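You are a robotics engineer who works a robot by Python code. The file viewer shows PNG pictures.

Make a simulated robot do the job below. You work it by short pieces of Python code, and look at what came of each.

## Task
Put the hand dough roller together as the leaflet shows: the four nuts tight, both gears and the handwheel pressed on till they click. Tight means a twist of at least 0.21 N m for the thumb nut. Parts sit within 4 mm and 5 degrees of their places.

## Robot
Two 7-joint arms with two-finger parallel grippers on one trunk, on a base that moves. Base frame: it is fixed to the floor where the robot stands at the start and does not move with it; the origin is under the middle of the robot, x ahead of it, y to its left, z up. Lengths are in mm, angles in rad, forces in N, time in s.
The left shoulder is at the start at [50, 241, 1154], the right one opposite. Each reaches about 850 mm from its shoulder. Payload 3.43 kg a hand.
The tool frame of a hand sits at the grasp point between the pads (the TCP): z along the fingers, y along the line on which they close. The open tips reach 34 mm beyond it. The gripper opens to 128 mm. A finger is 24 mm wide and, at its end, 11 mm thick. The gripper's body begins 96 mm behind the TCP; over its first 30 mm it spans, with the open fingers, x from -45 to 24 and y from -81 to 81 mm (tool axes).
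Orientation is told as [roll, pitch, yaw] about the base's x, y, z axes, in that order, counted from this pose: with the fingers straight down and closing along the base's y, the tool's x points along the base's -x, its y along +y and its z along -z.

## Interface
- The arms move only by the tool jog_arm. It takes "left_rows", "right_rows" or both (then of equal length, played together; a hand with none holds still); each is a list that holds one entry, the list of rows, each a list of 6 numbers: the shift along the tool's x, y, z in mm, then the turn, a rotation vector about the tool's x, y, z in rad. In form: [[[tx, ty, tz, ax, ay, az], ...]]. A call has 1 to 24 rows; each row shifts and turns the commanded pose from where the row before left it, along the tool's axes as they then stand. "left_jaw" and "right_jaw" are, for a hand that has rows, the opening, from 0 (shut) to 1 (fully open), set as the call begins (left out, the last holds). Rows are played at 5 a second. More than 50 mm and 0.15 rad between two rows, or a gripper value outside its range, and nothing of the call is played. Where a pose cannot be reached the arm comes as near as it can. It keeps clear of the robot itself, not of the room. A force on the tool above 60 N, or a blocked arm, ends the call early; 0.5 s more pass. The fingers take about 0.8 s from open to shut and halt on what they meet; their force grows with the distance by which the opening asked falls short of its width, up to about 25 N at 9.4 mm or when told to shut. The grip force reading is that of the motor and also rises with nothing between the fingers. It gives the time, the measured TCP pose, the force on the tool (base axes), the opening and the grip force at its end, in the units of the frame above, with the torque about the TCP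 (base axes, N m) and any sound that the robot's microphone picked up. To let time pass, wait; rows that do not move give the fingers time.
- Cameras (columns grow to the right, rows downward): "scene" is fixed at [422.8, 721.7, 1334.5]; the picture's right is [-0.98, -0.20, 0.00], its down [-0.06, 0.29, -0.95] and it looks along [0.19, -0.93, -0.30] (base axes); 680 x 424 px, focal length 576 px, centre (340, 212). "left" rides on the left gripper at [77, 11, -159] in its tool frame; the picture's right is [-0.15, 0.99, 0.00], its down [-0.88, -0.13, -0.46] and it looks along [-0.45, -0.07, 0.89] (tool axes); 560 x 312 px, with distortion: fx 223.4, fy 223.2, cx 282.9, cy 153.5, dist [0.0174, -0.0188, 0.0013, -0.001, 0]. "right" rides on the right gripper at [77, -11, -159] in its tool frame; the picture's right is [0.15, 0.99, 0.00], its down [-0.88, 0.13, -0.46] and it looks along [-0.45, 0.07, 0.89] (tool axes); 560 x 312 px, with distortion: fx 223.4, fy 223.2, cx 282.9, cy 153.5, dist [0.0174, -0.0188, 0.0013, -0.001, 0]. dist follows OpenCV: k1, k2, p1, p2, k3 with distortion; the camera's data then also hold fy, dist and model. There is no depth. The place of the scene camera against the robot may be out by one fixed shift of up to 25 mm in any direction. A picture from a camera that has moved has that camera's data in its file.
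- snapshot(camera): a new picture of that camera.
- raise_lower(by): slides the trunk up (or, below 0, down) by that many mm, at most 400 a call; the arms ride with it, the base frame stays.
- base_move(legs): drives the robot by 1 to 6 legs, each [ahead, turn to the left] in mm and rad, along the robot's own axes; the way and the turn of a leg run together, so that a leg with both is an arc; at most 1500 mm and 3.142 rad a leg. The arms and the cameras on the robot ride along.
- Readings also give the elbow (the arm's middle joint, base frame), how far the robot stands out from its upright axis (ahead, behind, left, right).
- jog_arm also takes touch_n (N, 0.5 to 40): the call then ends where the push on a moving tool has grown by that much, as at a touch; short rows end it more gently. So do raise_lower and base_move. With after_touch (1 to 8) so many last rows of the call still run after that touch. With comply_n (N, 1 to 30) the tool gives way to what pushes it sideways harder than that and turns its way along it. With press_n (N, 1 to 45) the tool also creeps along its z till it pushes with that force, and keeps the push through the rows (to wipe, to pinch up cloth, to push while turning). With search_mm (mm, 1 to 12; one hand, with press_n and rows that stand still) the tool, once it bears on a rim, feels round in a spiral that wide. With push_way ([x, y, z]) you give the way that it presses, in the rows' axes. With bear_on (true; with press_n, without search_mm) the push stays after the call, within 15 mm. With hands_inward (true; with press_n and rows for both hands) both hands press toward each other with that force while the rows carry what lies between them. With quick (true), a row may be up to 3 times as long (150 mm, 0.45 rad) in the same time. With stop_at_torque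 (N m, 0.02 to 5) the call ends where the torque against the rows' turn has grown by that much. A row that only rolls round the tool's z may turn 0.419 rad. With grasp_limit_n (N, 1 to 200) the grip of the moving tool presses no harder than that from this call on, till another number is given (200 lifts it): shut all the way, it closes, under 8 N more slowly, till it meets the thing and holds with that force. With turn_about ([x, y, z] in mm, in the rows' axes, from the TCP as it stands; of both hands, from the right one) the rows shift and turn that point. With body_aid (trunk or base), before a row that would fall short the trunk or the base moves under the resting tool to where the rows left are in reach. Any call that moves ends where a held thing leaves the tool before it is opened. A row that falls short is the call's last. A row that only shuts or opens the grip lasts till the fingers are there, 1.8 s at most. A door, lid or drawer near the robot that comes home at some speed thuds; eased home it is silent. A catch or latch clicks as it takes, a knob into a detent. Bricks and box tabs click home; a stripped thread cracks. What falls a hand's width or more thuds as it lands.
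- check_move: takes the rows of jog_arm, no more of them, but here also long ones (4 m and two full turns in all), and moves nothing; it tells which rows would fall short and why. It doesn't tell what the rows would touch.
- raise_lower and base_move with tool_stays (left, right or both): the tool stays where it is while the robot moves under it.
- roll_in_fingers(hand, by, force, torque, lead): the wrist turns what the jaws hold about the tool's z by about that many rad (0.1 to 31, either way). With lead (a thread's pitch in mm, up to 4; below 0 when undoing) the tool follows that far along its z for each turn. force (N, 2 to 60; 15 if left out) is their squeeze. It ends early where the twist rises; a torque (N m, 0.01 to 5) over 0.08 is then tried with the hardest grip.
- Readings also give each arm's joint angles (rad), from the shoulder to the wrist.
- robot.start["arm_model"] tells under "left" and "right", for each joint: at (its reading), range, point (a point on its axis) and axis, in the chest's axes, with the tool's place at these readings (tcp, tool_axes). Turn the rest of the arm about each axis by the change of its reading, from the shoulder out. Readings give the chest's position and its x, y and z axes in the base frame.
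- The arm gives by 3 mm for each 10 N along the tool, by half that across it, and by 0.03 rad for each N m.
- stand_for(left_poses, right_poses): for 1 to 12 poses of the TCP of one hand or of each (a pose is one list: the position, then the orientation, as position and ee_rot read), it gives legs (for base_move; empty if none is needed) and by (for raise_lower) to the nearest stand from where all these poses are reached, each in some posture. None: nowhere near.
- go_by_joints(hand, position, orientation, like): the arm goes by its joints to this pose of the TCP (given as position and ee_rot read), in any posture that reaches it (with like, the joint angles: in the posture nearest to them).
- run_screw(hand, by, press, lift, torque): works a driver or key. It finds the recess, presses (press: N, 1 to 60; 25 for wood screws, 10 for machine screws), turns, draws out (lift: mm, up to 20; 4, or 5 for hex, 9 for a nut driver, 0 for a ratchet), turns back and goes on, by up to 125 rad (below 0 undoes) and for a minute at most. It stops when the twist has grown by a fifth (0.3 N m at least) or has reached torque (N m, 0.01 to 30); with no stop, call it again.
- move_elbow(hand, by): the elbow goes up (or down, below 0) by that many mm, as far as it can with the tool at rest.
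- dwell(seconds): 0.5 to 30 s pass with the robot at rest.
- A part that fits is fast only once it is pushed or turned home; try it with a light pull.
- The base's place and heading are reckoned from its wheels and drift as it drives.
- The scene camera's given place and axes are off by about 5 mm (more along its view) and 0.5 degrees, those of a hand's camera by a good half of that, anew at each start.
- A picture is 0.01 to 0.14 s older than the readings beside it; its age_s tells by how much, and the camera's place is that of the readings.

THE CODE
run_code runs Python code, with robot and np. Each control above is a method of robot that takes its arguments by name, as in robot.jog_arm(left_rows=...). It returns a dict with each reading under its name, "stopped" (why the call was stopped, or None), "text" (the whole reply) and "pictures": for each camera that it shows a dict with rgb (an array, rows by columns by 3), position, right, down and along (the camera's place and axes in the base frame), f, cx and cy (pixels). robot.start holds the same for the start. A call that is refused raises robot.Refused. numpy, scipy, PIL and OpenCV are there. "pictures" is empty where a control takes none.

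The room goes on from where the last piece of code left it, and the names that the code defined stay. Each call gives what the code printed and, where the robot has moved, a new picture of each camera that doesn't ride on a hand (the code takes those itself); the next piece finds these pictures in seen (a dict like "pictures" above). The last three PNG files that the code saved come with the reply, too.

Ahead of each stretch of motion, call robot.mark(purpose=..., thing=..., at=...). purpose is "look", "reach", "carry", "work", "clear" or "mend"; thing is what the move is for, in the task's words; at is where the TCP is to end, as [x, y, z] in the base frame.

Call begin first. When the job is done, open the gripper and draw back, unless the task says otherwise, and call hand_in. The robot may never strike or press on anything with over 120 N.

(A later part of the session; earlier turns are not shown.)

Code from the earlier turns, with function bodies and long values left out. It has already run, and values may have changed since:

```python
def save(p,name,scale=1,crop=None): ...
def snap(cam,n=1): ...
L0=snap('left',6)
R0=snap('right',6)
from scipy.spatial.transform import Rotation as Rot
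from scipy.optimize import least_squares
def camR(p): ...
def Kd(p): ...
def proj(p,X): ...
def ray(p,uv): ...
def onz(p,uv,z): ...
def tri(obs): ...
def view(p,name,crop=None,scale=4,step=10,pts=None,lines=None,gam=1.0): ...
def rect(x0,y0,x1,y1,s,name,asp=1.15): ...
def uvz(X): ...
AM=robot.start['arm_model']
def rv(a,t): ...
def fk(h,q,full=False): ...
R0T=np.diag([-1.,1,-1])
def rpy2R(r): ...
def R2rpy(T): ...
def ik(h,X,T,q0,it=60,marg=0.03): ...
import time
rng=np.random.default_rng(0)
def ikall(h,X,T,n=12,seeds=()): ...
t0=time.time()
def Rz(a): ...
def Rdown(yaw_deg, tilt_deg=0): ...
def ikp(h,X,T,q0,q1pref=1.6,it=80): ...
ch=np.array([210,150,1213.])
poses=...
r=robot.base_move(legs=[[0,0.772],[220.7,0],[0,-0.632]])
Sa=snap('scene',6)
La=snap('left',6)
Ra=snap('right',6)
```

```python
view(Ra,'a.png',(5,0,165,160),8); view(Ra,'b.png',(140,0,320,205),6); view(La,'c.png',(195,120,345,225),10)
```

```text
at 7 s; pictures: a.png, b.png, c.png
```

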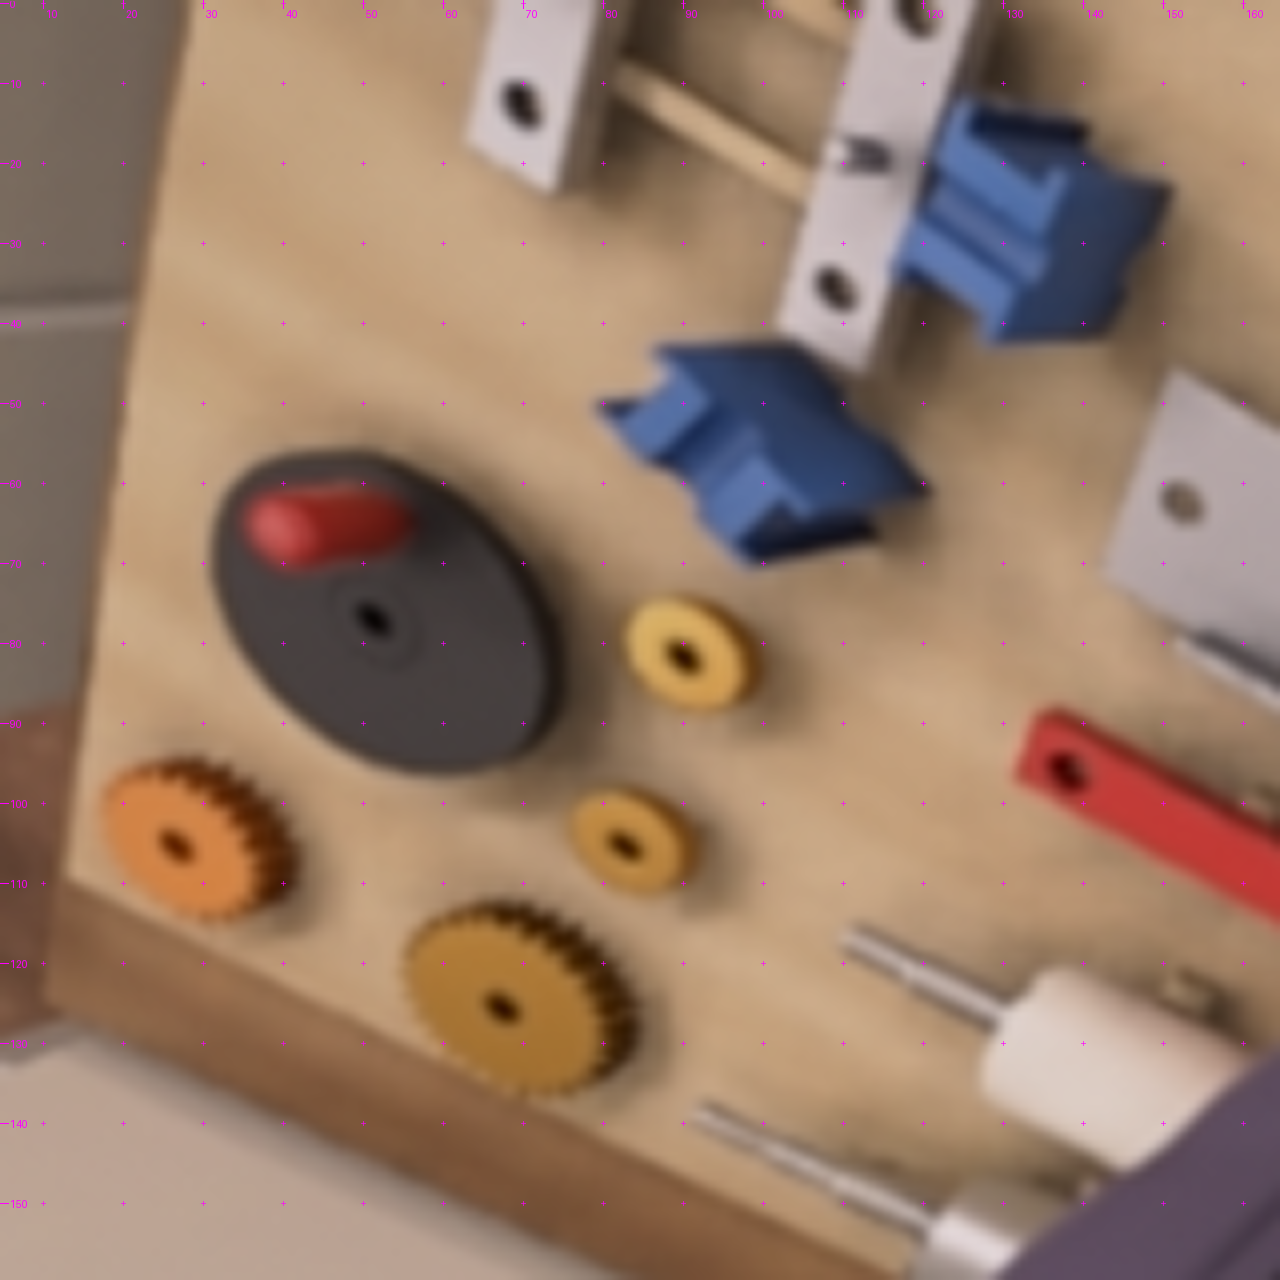

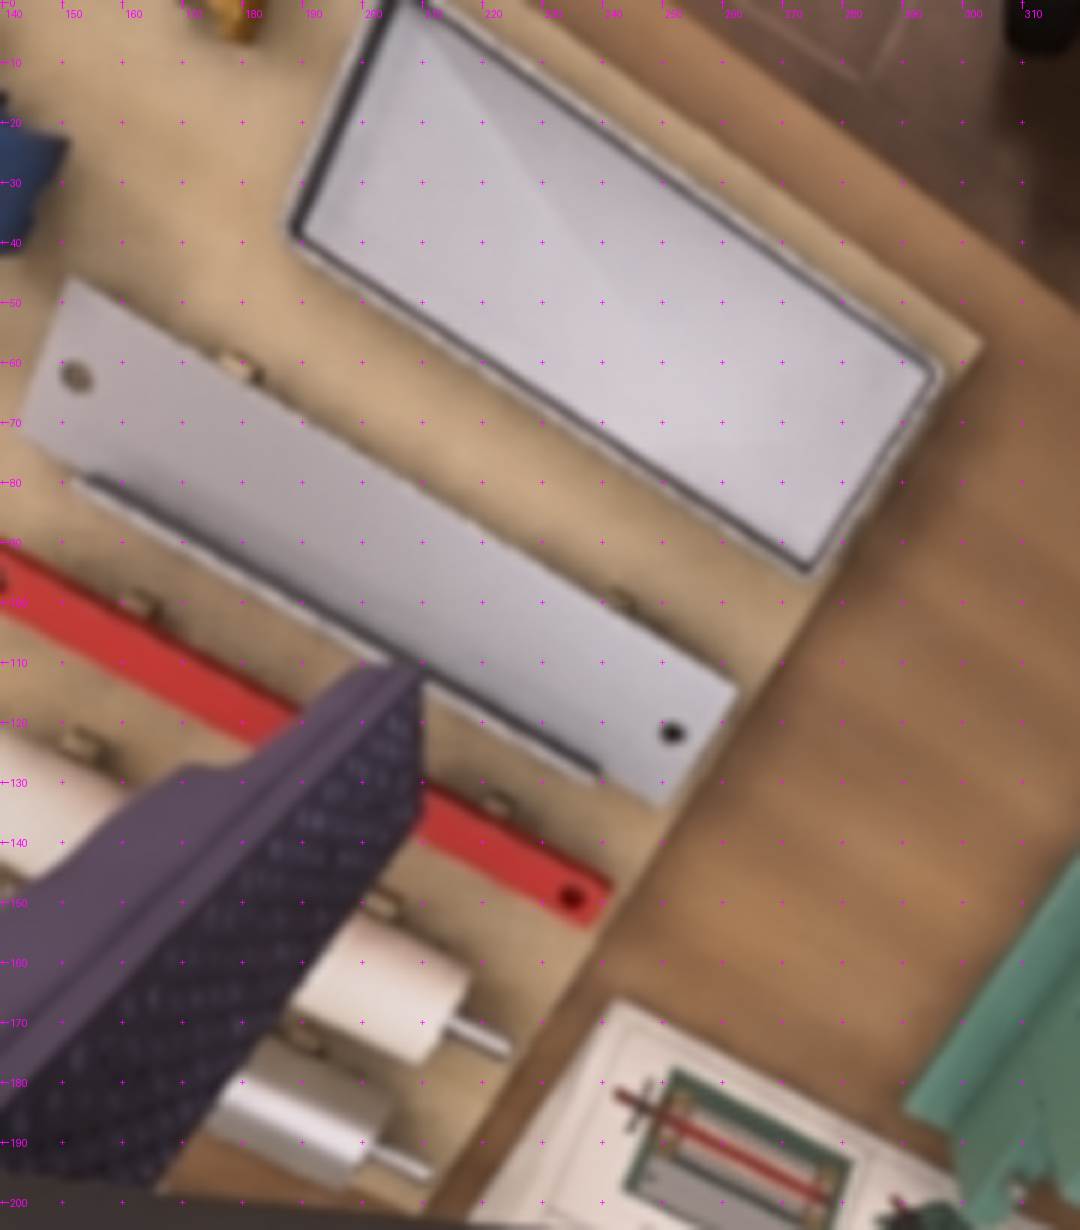

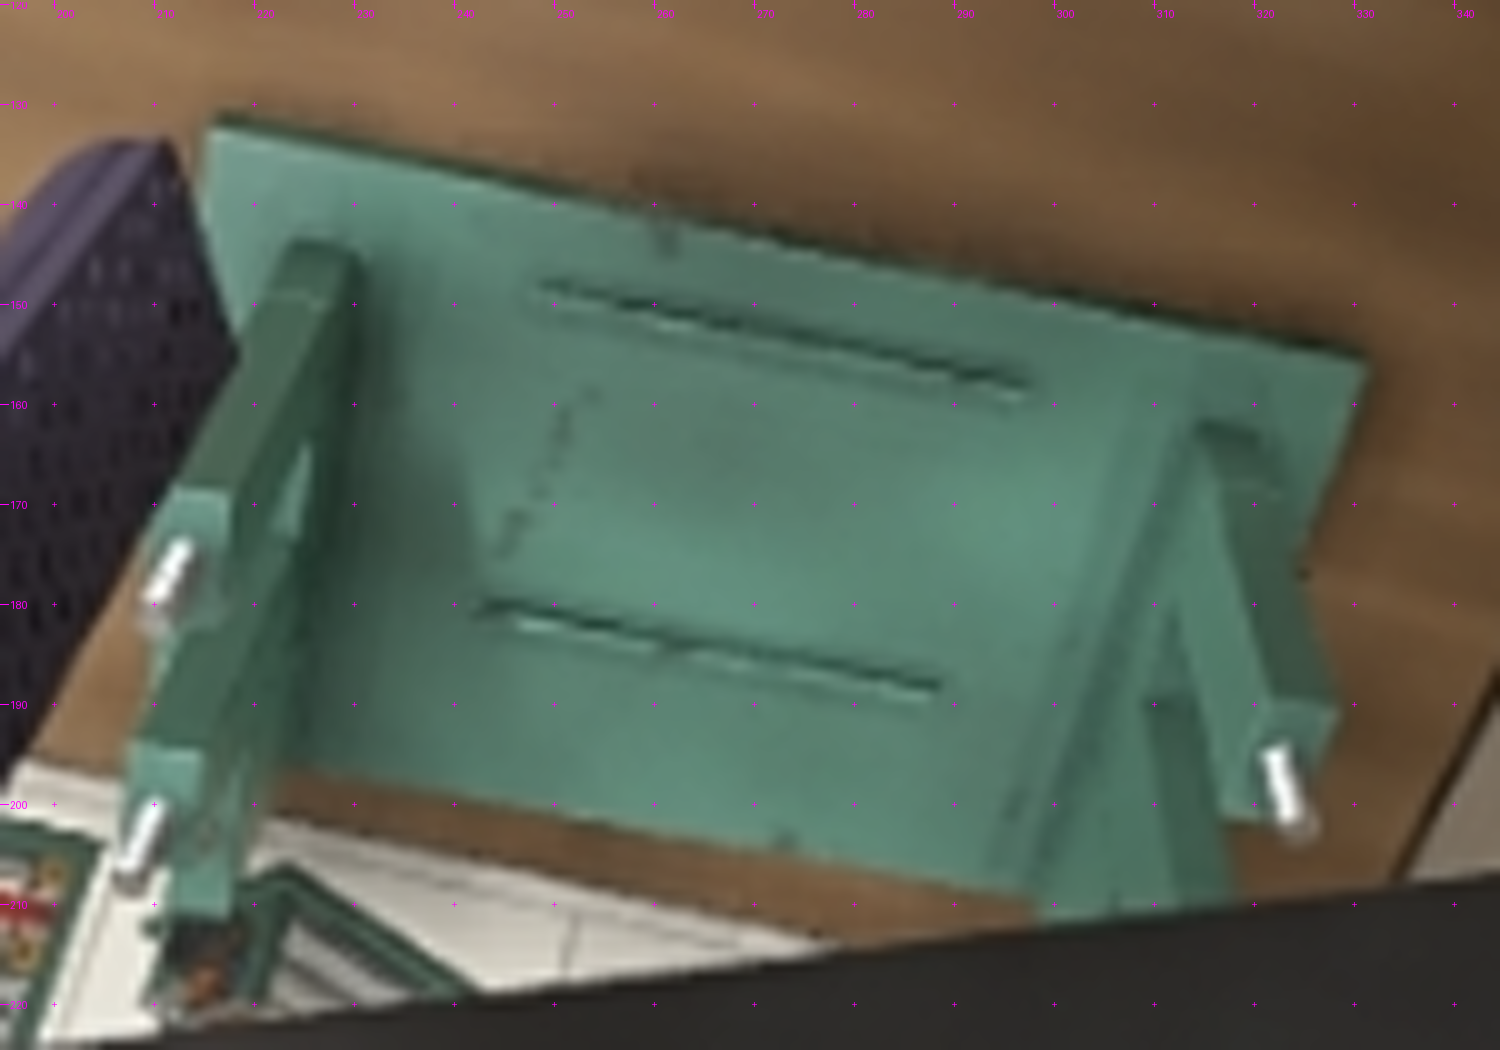

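```python
view(La,'a.png',(0,35,170,225),7); view(Ra,'b.png',(230,120,430,225),8); view(Sa,'c.png',(215,235,350,375),9)
```

```text
at 7 s; pictures: a.png, b.png, c.png
```

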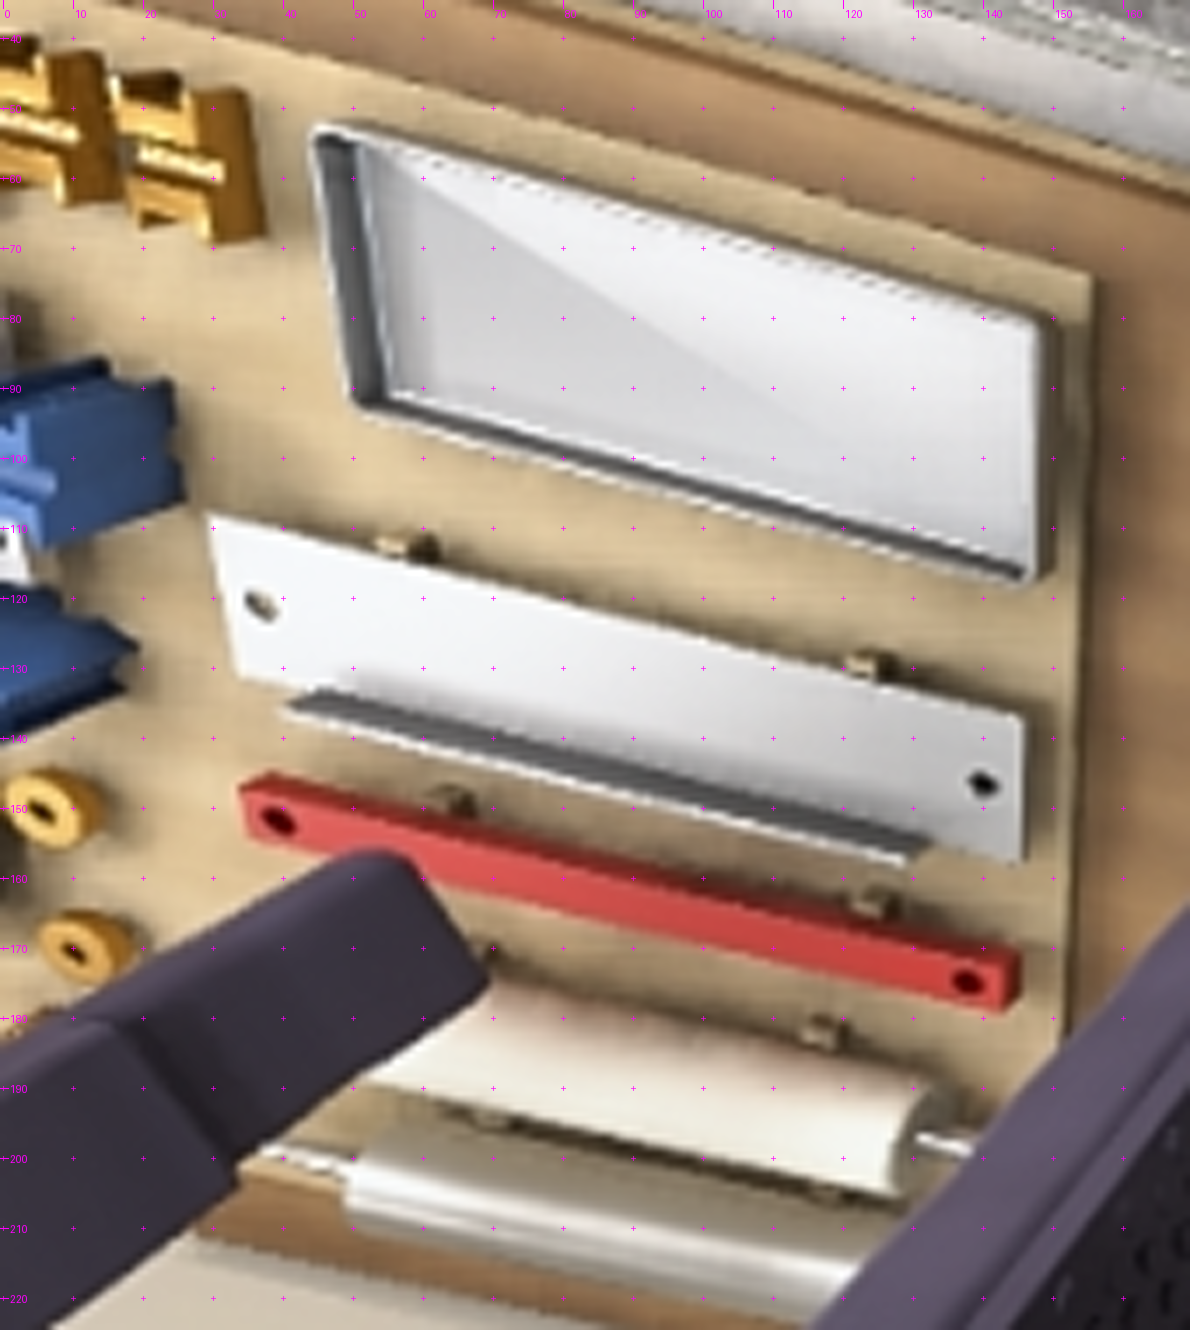

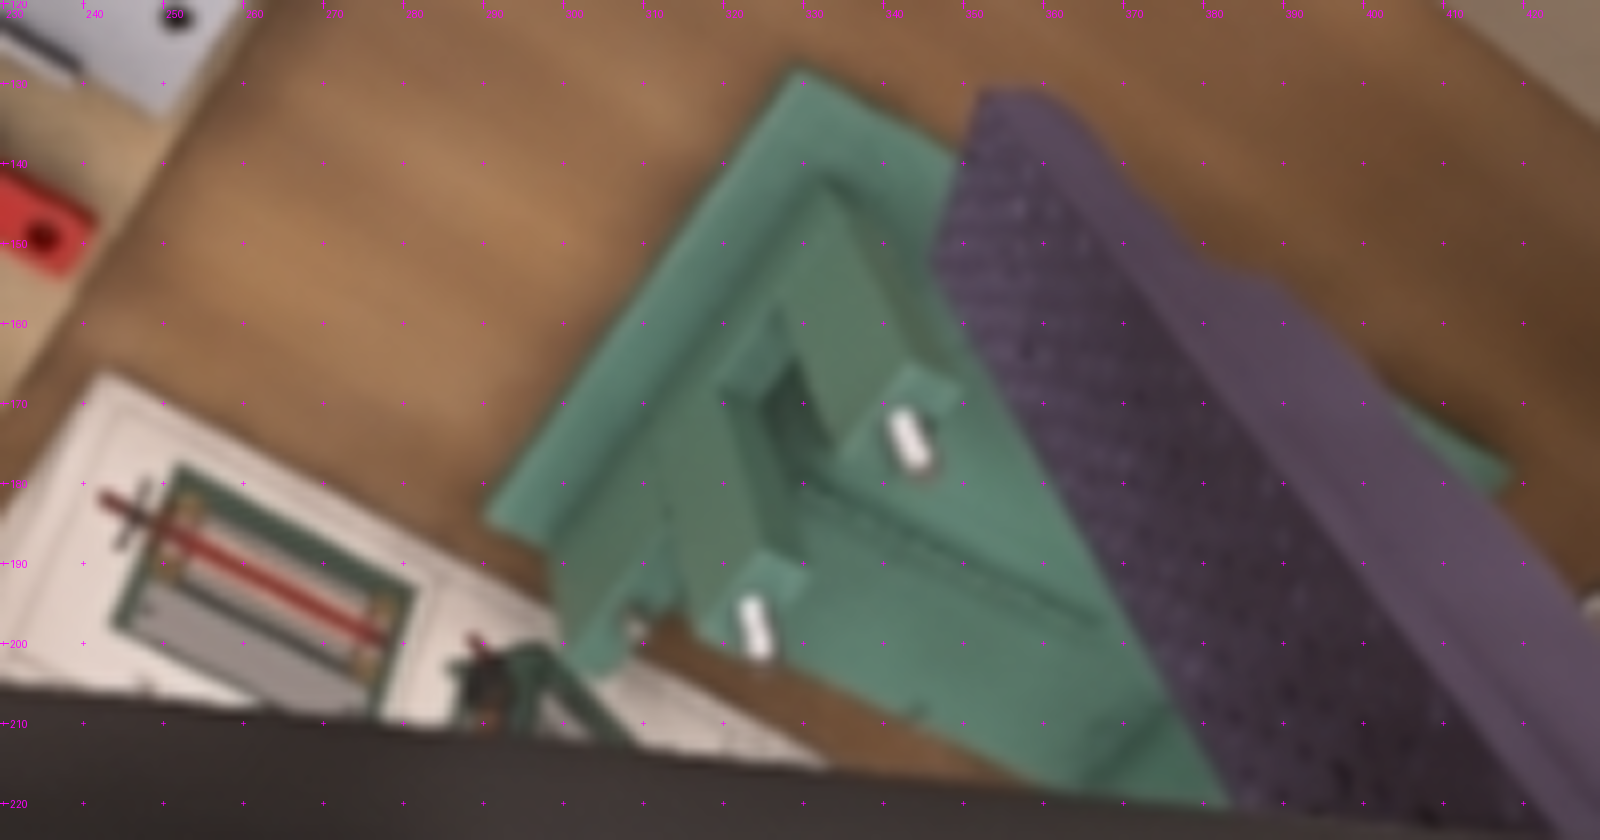

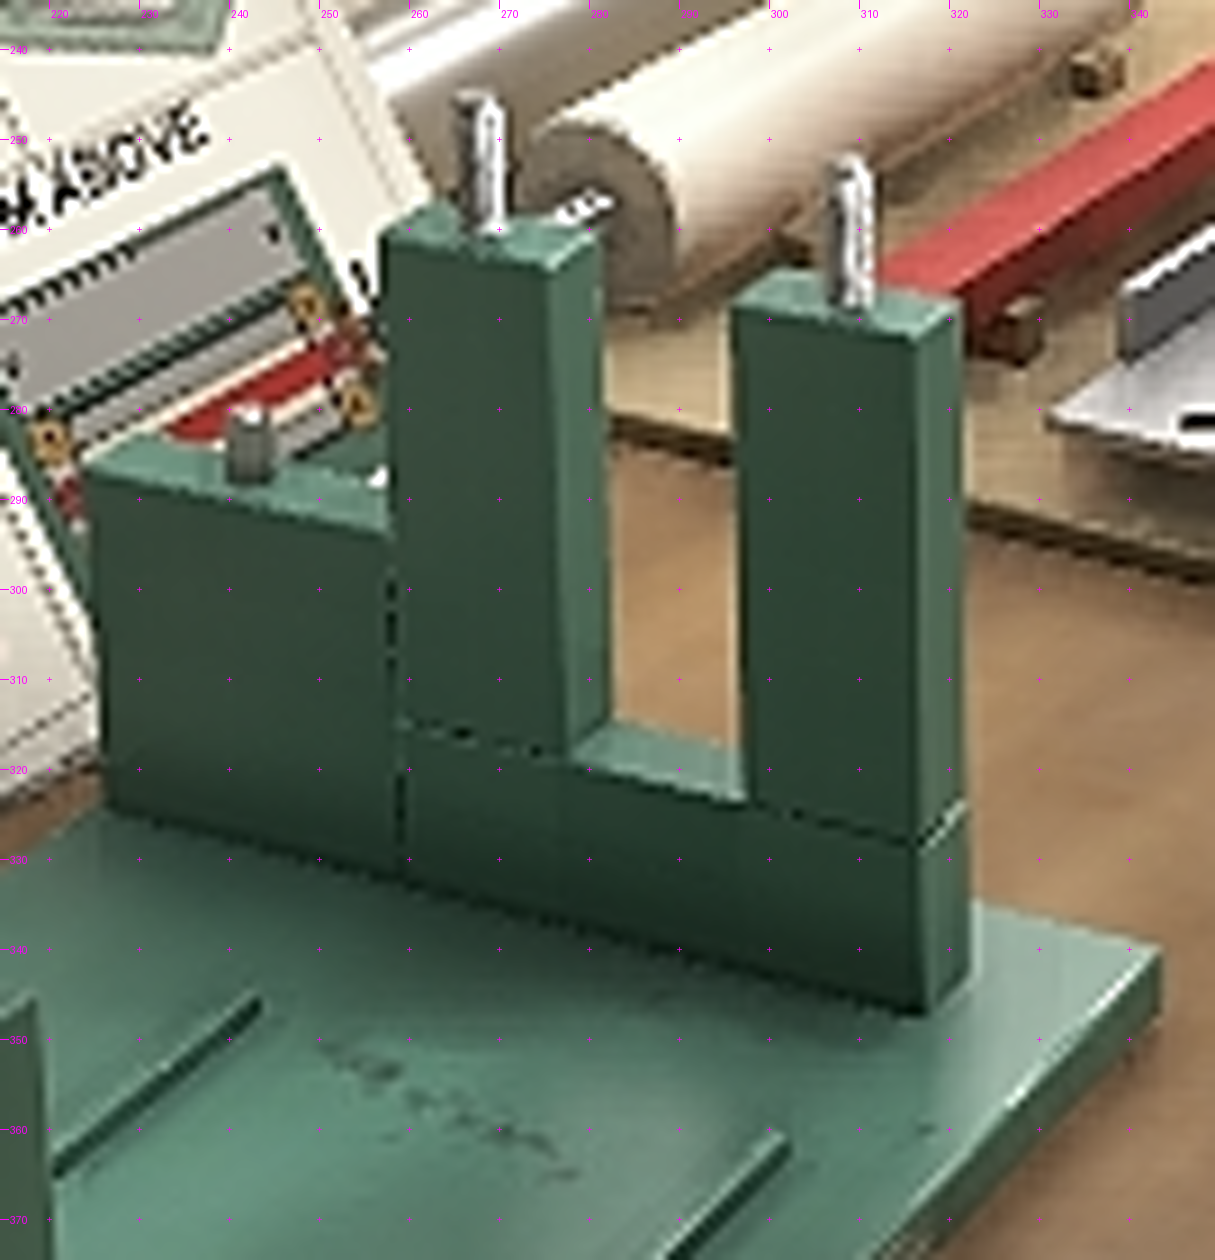

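```python
view(Sa,'a.png',(88,305,258,424),9); view(Sa,'b.png',(315,195,420,295),12); view(Sa,'c.png',(380,205,530,325),10)
```

```text
at 7 s; pictures: a.png, b.png, c.png
```

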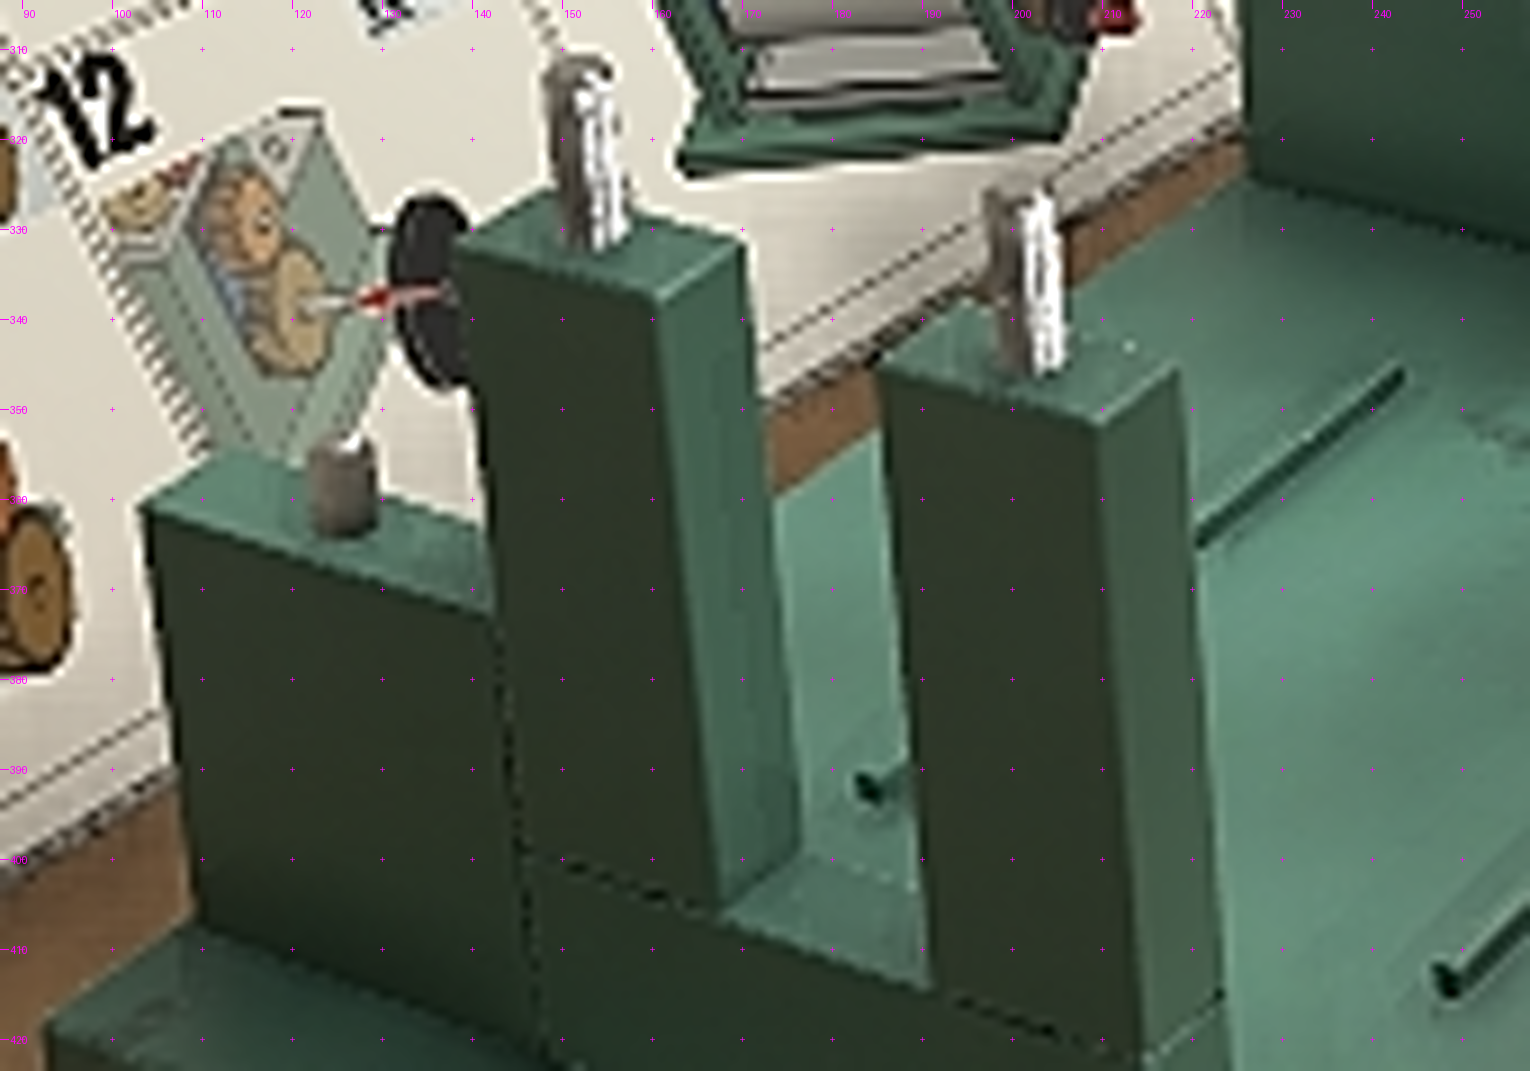

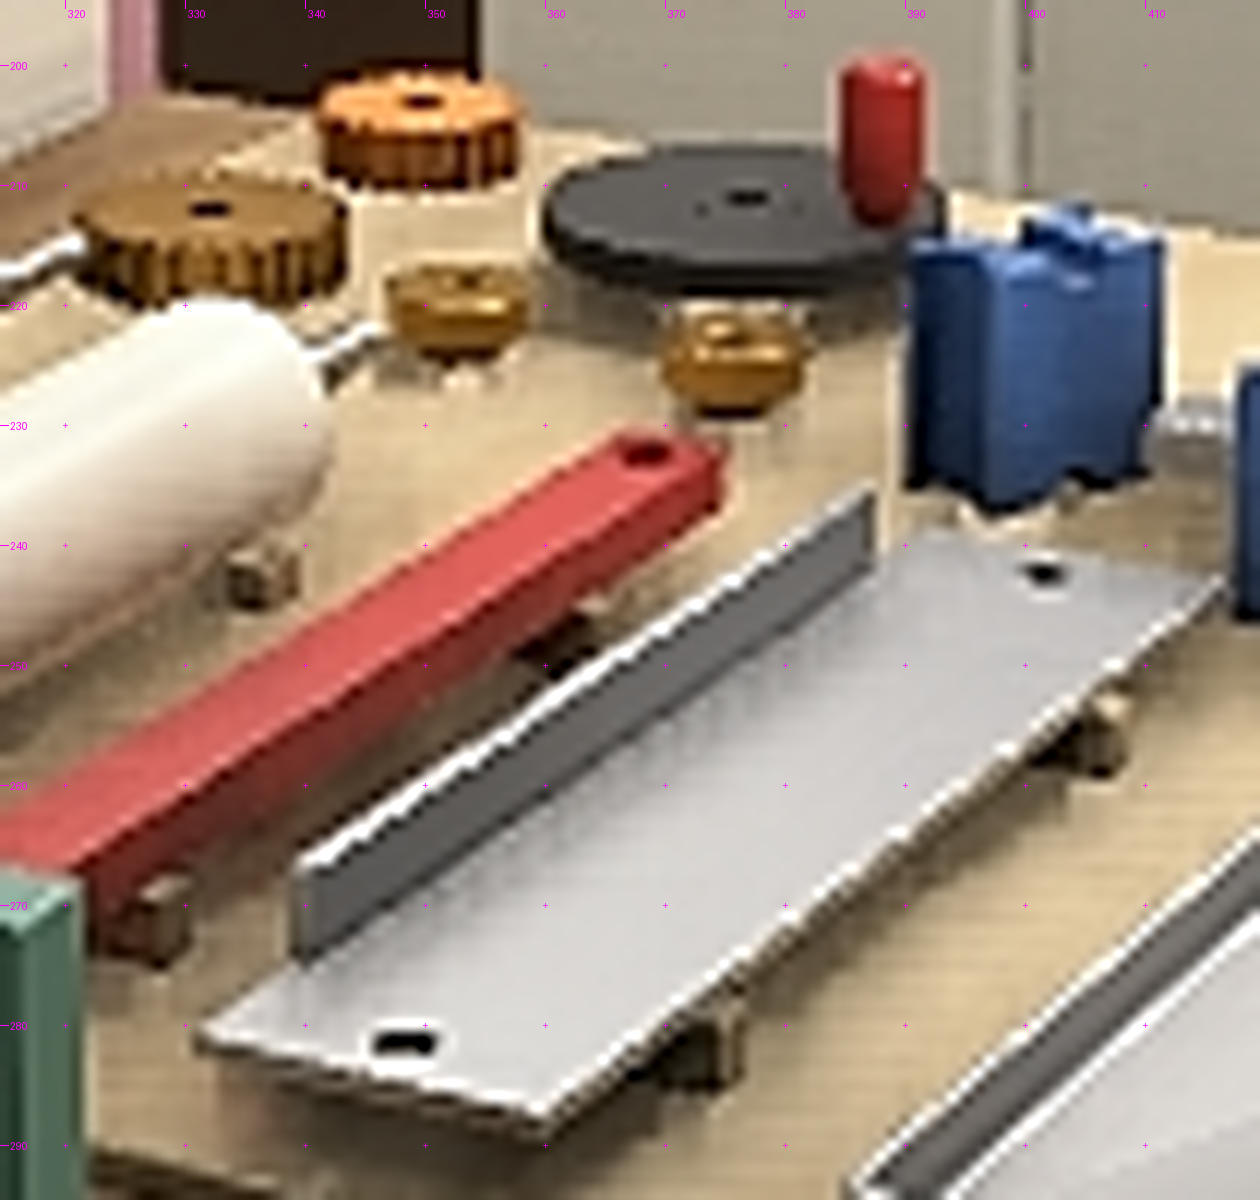

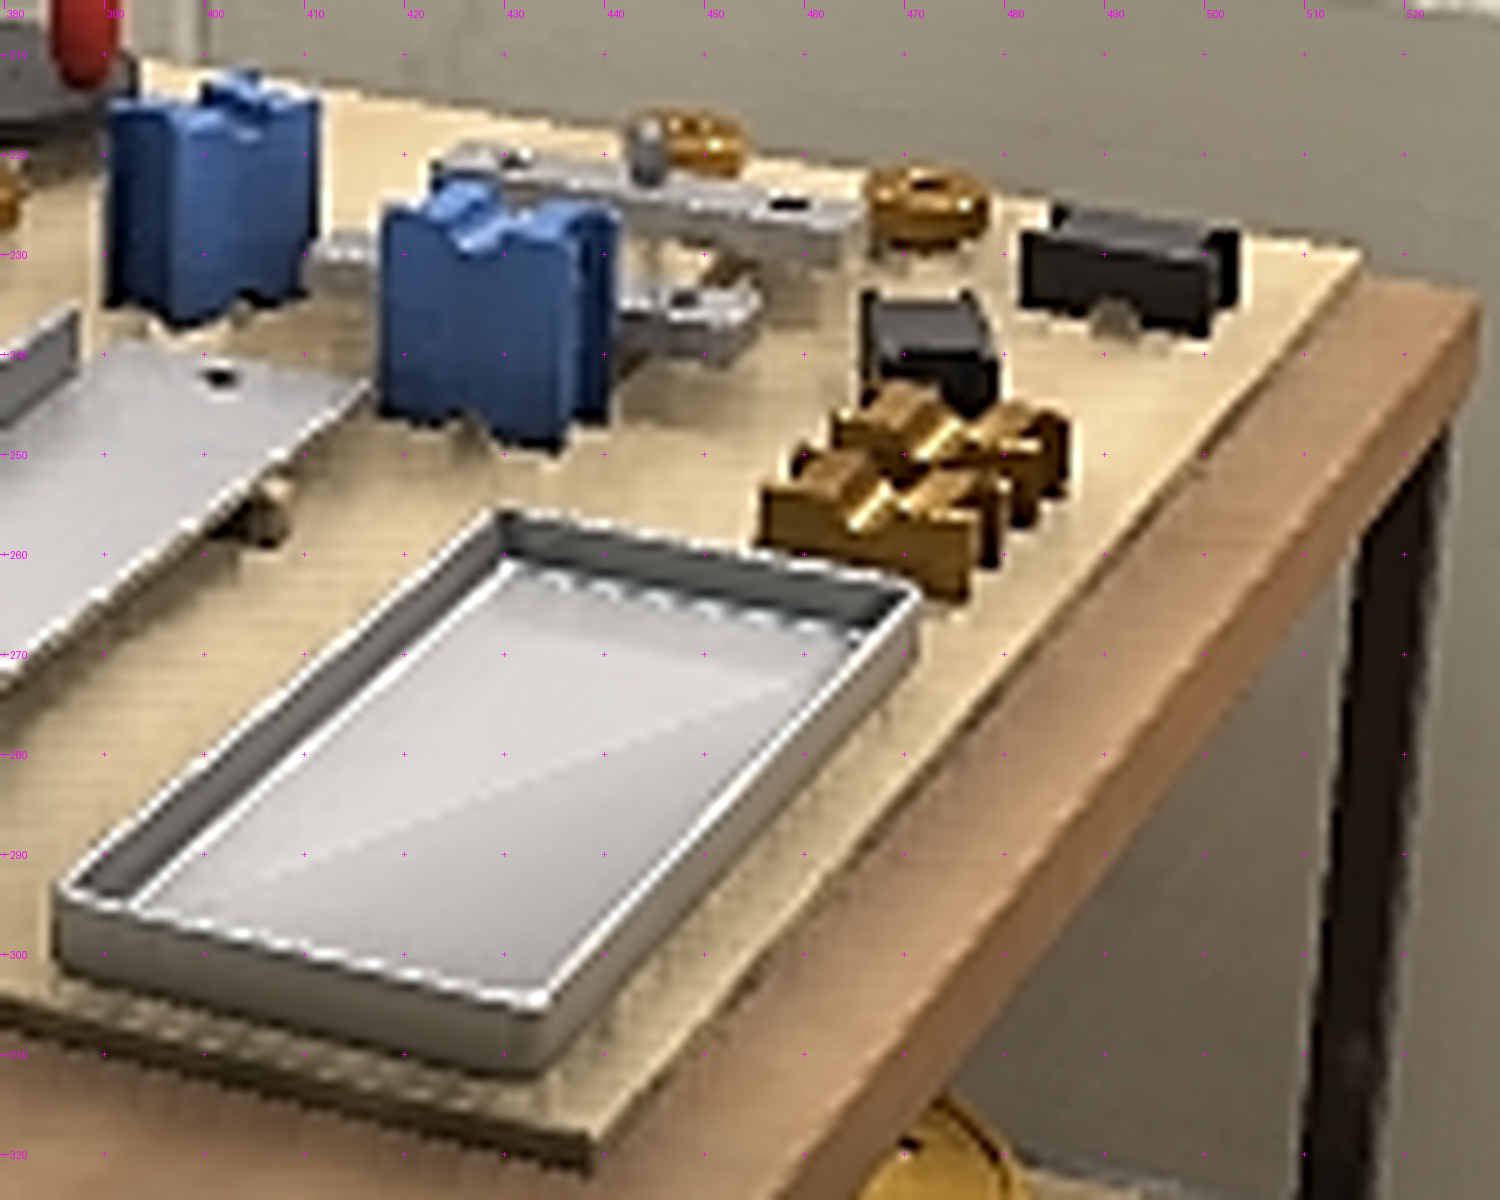

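```python
IM={}; PAR={}; PRI={}; OBS=[]; EXTRA=[]
def par(n,v,sig=None):
    PAR[n]=np.atleast_1d(np.array(v,float))
    if sig is not None: PRI[n]=(PAR[n].copy(),np.broadcast_to(np.array(sig,float),PAR[n].shape).copy())
par('c_scene',np.zeros(6),[15]*3+[0.015]*3); par('c_left',np.zeros(6),[2.5]*3+[0.005]*3); par('c_right',np.zeros(6),[2.5]*3+[0.005]*3)
par('pre',np.zeros(3),[8,8,0.02])
def addim(n,p,cam,pre=False):
    IM[n]=(p,cam,pre)
    if cam!='scene': par('n_'+n,np.zeros(6),[0.4]*3+[0.0015]*3)
def cam(n,P=None):
    P=PAR if P is None else P
    p,c,pre=IM[n]; return corr(p,c,P,P.get('n_'+n),pre)
def corr(p,c,P=None,nz=None,pre=False):
    P=PAR if P is None else P
    Rc=camR(p).T; u,_,vt=np.linalg.svd(Rc); Rc=u@vt; pos=np.array(p['position'],float)
    if nz is not None:
        piv=pos+Rc@np.array([0,0,177.]); Rn=Rot.from_rotvec(nz[3:]).as_matrix()
        pos=piv+Rn@(pos-piv)+nz[:3]; Rc=Rn@Rc
    d=P['c_'+c]; pos=pos+Rc@d[:3]; Rc=Rc@Rot.from_rotvec(d[3:]).as_matrix()
    if pre:
        g=P['pre']; Rg=Rz(g[2]); pos=Rg@pos+np.array([g[0],g[1],0]); Rc=Rg@Rc
    q=dict(p); q['position']=pos; q['right'],q['down'],q['along']=Rc.T; return q
addim('S',Sa,'scene'); addim('L0',L0,'left',True); addim('R0',R0,'right',True); addim('La',La,'left'); addim('Ra',Ra,'right')
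def pt(n,sig=0.5,**o):
    for k,uv in o.items(): OBS.append((k,n,np.array(uv,float),sig))
    if n not in PAR:
        X,_=tri([(cam(k),np.array(uv,float)) for k,uv in o.items()]); par(n,X)
for n,v in dict(fx=665,fy=125,fphi=-0.25,zb=915,zt=903,W=112,T=9,P=47,st=19,sb=17,zs=948,zp=1028,sa=34,zst=1048,aR=105,zrw=985,ap=78,zpin=995,a0=-72,a1=110,Bh=140,rl=60,r0=-46,r1=46,zr=918).items(): par(n,v)
def F2W(a,b,z,P=None):
    P=PAR if P is None else P
    c,s=np.cos(P['fphi'][0]),np.sin(P['fphi'][0]); return np.array([P['fx'][0]+c*a-s*b,P['fy'][0]+s*a+c*b,z])
class G:
    def __init__(s,P): s.P=P
    def __getitem__(s,k): return s.P[k][0]
def fp(expr,sig=0.4,**o):
    code=compile(expr,'','eval')
    f=lambda P:F2W(*eval(code,{},G(P)),P); f.name=expr
    for k,uv in o.items(): OBS.append((k,f,np.array(uv,float),sig))
def solve(show=1.0,free=None):
    names=list(PAR) if free is None else free; sizes=[len(PAR[n]) for n in names]; x0=np.concatenate([PAR[n] for n in names]); idx=np.r_[0,np.cumsum(sizes)]
    byim={}
    for o in OBS: byim.setdefault(o[0],[]).append(o)
    def unpack(x):
        P=dict(PAR)
        for i,n in enumerate(names): P[n]=x[idx[i]:idx[i+1]]
        return P
    def res(x):
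        P=unpack(x); out=[]
        for k,os in byim.items():
            c=cam(k,P); X=np.array([P[o[1]] if isinstance(o[1],str) else o[1](P) for o in os])
            out.append(((proj(c,X)-np.array([o[2] for o in os]))/np.array([o[3] for o in os])[:,None]).ravel())
        for n,(m,s) in PRI.items(): out.append((P[n]-m)/s)
        for e in EXTRA: out.append(np.atleast_1d(e(P)))
        return np.concatenate(out)
    r=least_squares(res,x0,x_scale='jac',loss='soft_l1',f_scale=1.5,max_nfev=25)
    PAR.update({k:v.copy() for k,v in unpack(r.x).items()})
    cov=np.linalg.pinv(r.jac.T@r.jac); sd=np.sqrt(np.diag(cov)); global SD; SD={n:sd[idx[i]:idx[i+1]] for i,n in enumerate(names)}
    es=[]
    for k,f,uv,s in OBS:
        e=proj(cam(k),PAR[f] if isinstance(f,str) else f(PAR))[0]-uv; es.append(e)
        if np.abs(e).max()>show: print('  res',k,f if isinstance(f,str) else f.name,e)
    print('rms',np.sqrt(np.mean(np.square(es))))
fp('-P,-W+T,zp',S=(316.3,272.5),La=(217.5,169),Ra=(349.7,168.5)); fp('-P,-W-T,zp',S=(321.2,268),La=(211.3,168),Ra=(344,164.7))
fp('-st,-W+T,zp',S=(296,268.3)); fp('st,-W+T,zp',S=(275.2,264.5),La=(214.8,195),Ra=(330.7,191.3)); fp('st,-W-T,zp',S=(281,260),La=(207.5,193.8),Ra=(325,188.2))
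fp('P,-W+T,zp',S=(256.9,260.7)); fp('sb,-W+T,zs',S=(277.9,319.2)); fp('sb,-W-T,zs',S=(282.5,314.7),Ra=(319.5,168)); fp('-sb,-W+T,zs',S=(297.3,323.5))
fp('-P,-W+T,zb',S=(317.4,347.3)); fp('-P,-W-T,zb',S=(322.4,342.3),La=(223.8,143.3),Ra=(332.5,141.5))
fp('aR,-W+T,zrw',S=(224,286.5),La=(217.5,211.3)); fp('aR,-W+T,zb',S=(226,324.3)); fp('P,-W+T,zrw',S=(257.8,293.8))
fp('a0,-Bh,zb',S=(343.6,340),La=(215.3,132.2),Ra=(329.3,127.7)); fp('a0,-Bh,zt',S=(343.4,347.2)); fp('a0,Bh,zb',La=(331.5,156),Ra=(419,178.3)); fp('a1,-Bh,zb',Ra=(289.7,184.5)); fp('a1,Bh,zb',S=(92.3,418.3))
fp('-sa,-W,zst',0.6,S=(309.2,253),La=(210.2,181.5),Ra=(344.7,178.3)); fp('sa,-W,zst',0.6,S=(267.8,245.5),La=(207.5,207.5),Ra=(325,201.5))
fp('-sa,W,zst',0.6,S=(200.9,326.5),La=(324.3,202)); fp('sa,W,zst',0.6,S=(151.7,312.5))
fp('-sa,W,zp',0.6,S=(202.3,344.2)); fp('sa,W,zp',0.6,S=(153.5,330.5)); fp('-sa,-W,zp',0.6,S=(309.3,267.8))
fp('ap,-W,zpin',0.6,S=(242.2,280.5),Ra=(309.3,198.5)); fp('ap,-W,zrw',0.6,S=(242.4,287.2)); fp('ap,W,zpin',0.6,S=(125.2,354.3)); fp('ap,W,zrw',0.6,S=(125.8,362.2))
fp('-P,W+T,zp',S=(209.7,351.7),La=(328.5,190.3)); fp('-P,W-T,zp',S=(218.4,344.7),La=(321.8,189.3)); fp('-st,W+T,zp',S=(185.2,345.2)); fp('-st,W-T,zp',La=(316.8,201.2))
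fp('st,W+T,zp',S=(160.5,337.8)); fp('st,W-T,zp',S=(170.2,331.3)); fp('P,W+T,zp',S=(138,331.8)); fp('sb,W+T,zs',S=(167.7,406.3)); fp('sb,W-T,zs',S=(176.6,398.7)); fp('-sb,W+T,zs',S=(191,414.5))
fp('aR,W+T,zrw',S=(103,360.7)); fp('aR,W+T,zb',S=(109.2,407)); fp('P,W+T,zrw',S=(142.5,372.8)); fp('-P,W+T,zs',S=(214.5,423)); fp('-P,W-T,zs',S=(223.5,415.3)); fp('-P,-W+T,zs',S=(317,328.5)); fp('-P,W-T,zb',0.7,La=(314.3,161.5))
fp('r0,-rl,zr',0.8,S=(301.3,360.7),La=(248.5,148.7)); fp('r0,rl,zr',0.8,S=(248,412),La=(297.5,158.7)); fp('r1,-rl,zr',0.8,S=(242.5,345),La=(242.5,180.7)); fp('r1,rl,zr',0.8,S=(184,390.7),La=(288.5,189))
pt('boardNR',S=(515.5,229.7),R0=(153.7,64),L0=(27.5,122.7)); pt('tabNR',0.8,S=(527.5,234.3),R0=(153,47),L0=(23.5,109.5))
pt('boardNL',S=(438.7,318.3),L0=(261.5,157),La=(155.5,73.7),Ra=(303.5,56.7))
pt('trayFL',0.7,S=(385.2,293.7),R0=(348,197.3),L0=(252.5,195.7),La=(146.8,118),Ra=(274.7,96.2)); pt('trayNL',0.7,S=(433.9,305.3),L0=(257.5,163.5),La=(147.7,81),Ra=(297,61.7))
pt('trayNR',0.7,S=(471.5,263.5),R0=(289.5,135.5),L0=(163,151),La=(44,52.5)); pt('trayFR',0.7,S=(429.2,255.3),R0=(273.5,166.5),La=(49.3,93),Ra=(186.7,39.5))
pt('plateHR',0.4,S=(401.5,242.3),R0=(243,186.8),La=(36.7,121),Ra=(152.4,62.4)); pt('plateHL',0.3,S=(348.2,281.4),La=(139.9,146.4),Ra=(251.7,121.8))
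pt('plateNR',S=(416.7,243.2),R0=(242.5,175.7),La=(29.2,107.5),Ra=(151.6,45.3)); pt('plateNL',S=(360,287.2),La=(146,136.7),Ra=(262.7,114.2)); pt('plateFL',S=(330.8,280.5),La=(145.8,157.5),Ra=(250,134.7)); pt('plateFR',La=(33.7,131.2),Ra=(142.6,71.5))
pt('lipL',0.7,S=(339.3,266.7),La=(129,157.7),Ra=(238.7,130)); pt('lipR',0.7,S=(387,235.3),La=(40.3,135.7),Ra=(151.7,80))
pt('redHR',0.3,S=(368.3,232.2),La=(39.3,151.9),Ra=(138,96.1)); pt('redHL',0.3,La=(137.8,174.7),Ra=(235,149.2))
pt('wheel',0.3,S=(376.7,211.1),L0=(91.5,241),Ra=(51.1,77)); pt('orange',0.3,S=(349.6,203),Ra=(26.6,105.3)); pt('brown',0.3,S=(332,212),Ra=(67.3,125.5))
pt('nut4',0.4,S=(375.7,222.4),Ra=(90,81.6),La=(5.3,150.3)); pt('nut3',0.4,S=(352.8,218),Ra=(82.7,105.2),La=(10.1,170.5))
pt('nut2',0.5,R0=(149.5,140.7),L0=(55.5,188),S=(448.3,217.7)); pt('nut1',0.4,R0=(163.3,118),S=(472.2,223.1))
pt('cap1n',0.4,R0=(218,149.7),L0=(109,181.5),S=(448,234.5)); pt('cap1f',0.4,R0=(208.3,173.5),L0=(113.7,204),Ra=(109.1,35.6))
pt('cap2n',0.4,L0=(75.3,177),S=(458.4,225)); pt('cap2f',0.4,L0=(82.4,200),S=(431,220.5),Ra=(69.7,12.8))
t0=time.time(); solve(); print(time.time()-t0)
def rep(names=None):
    for n in (names or PAR):
        if not n.startswith('n_'): print(n,np.round(PAR[n],4).tolist() if n.startswith('c_') or n in('fphi','pre') else PAR[n],'+-',np.round(SD[n],4).tolist() if n.startswith('c_') or n in('fphi','pre') else SD[n])
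rep()
```

```text
res La -P,-W-T,zp [-1.13 -0.23]
  res L0 trayNL [-0.29  1.23]
rms 0.29785764979847845
5.245396137237549
c_scene [-12.582, 1.6525, 8.6128, 0.0049, -0.0013, -0.0012] +- [3.8084, 3.4811, 6.6054, 0.0016, 0.0037, 0.002]
c_left [0.739, -1.7816, -0.0757, -0.0018, 0.0, -0.0011] +- [2.2872, 2.2489, 1.8837, 0.0029, 0.0025, 0.0034]
c_right [-0.8573, 1.1847, -0.302, -0.0038, 0.0028, 0.0037] +- [2.4078, 2.1824, 1.895, 0.0035, 0.003, 0.0035]
pre [5.3377, 2.5422, -0.0109] +- [2.4766, 2.4438, 0.0029]
fx [679.37] +- [3.45]
fy [125.56] +- [2.39]
fphi [-0.2512] +- [0.0039]
zb [919.33] +- [5.21]
zt [906.91] +- [5.33]
W [110.74] +- [1.12]
T [7.21] +- [0.15]
P [46.81] +- [0.51]
st [16.15] +- [0.27]
sb [15.94] +- [0.31]
zs [949.06] +- [4.9]
zp [1031.69] +- [4.15]
sa [32.17] +- [0.44]
zst [1053.08] +- [3.97]
aR [106.04] +- [1.19]
zrw [981.12] +- [4.63]
ap [78.49] +- [0.96]
zpin [992.] +- [4.57]
a0 [-69.75] +- [0.84]
a1 [108.34] +- [1.35]
Bh [140.29] +- [1.47]
rl [59.8] +- [0.82]
r0 [-46.58] +- [0.91]
r1 [45.71] +- [0.97]
zr [923.49] +- [5.17]
boardNR [ 298.07 -551.78  914.07] +- [3.44 6.81 5.64]
tabNR [ 271.49 -554.63  903.92] +- [3.64 7.05 5.99]
boardNL [448.38 -96.51 913.12] +- [2.39 2.48 5.25]
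trayFL [ 536.21 -133.32  928.74] +- [2.7  2.78 5.14]
trayNL [ 458.11 -107.05  928.59] +- [2.48 2.62 5.19]
trayNR [ 397.71 -292.31  929.42] +- [2.67 4.01 5.19]
trayFR [ 475.69 -316.93  930.47] +- [2.75 4.21 5.28]
plateHR [ 534.86 -378.36  930.02] +- [2.98 4.7  5.18]
plateHL [ 603.93 -168.61  929.19] +- [3.03 2.96 5.11]
plateNR [ 504.5  -380.58  929.59] +- [2.89 4.75 5.22]
plateNL [ 580.38 -148.33  929.33] +- [2.91 2.91 5.17]
plateFL [ 634.02 -165.43  929.2 ] +- [3.28 3.11 5.2 ]
plateFR [ 557.07 -396.31  931.44] +- [3.24 5.26 5.75]
lipL [ 624.06 -191.23  945.12] +- [3.29 3.36 5.14]
lipR [ 564.44 -372.19  944.26] +- [3.19 4.94 5.29]
redHR [ 606.67 -402.38  937.94] +- [3.37 4.99 5.15]
redHL [ 675.09 -191.77  937.96] +- [3.63 3.22 5.24]
wheel [ 613.57 -575.33  931.28] +- [3.81 6.98 5.36]
orange [ 691.62 -642.81  927.5 ] +- [4.53 7.95 5.51]
brown [ 718.98 -562.37  926.51] +- [4.53 6.89 5.42]
nut4 [ 605.07 -501.79  927.52] +- [3.6  6.18 5.41]
nut3 [ 660.94 -522.11  927.7 ] +- [4.03 6.45 5.45]
nut2 [ 447.21 -572.48  926.91] +- [3.3  6.98 5.46]
nut1 [ 393.61 -539.09  928.07] +- [3.16 6.52 5.38]
cap1n [ 445.26 -432.9   934.59] +- [2.91 5.29 5.16]
cap1f [ 506.04 -453.51  934.86] +- [3.06 5.47 5.23]
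cap2n [ 423.92 -500.77  934.14] +- [3.07 6.44 5.39]
cap2f [ 484.63 -521.08  933.9 ] +- [3.12 6.36 5.31]
at 7 s; pictures: none, as the robot has not moved
```

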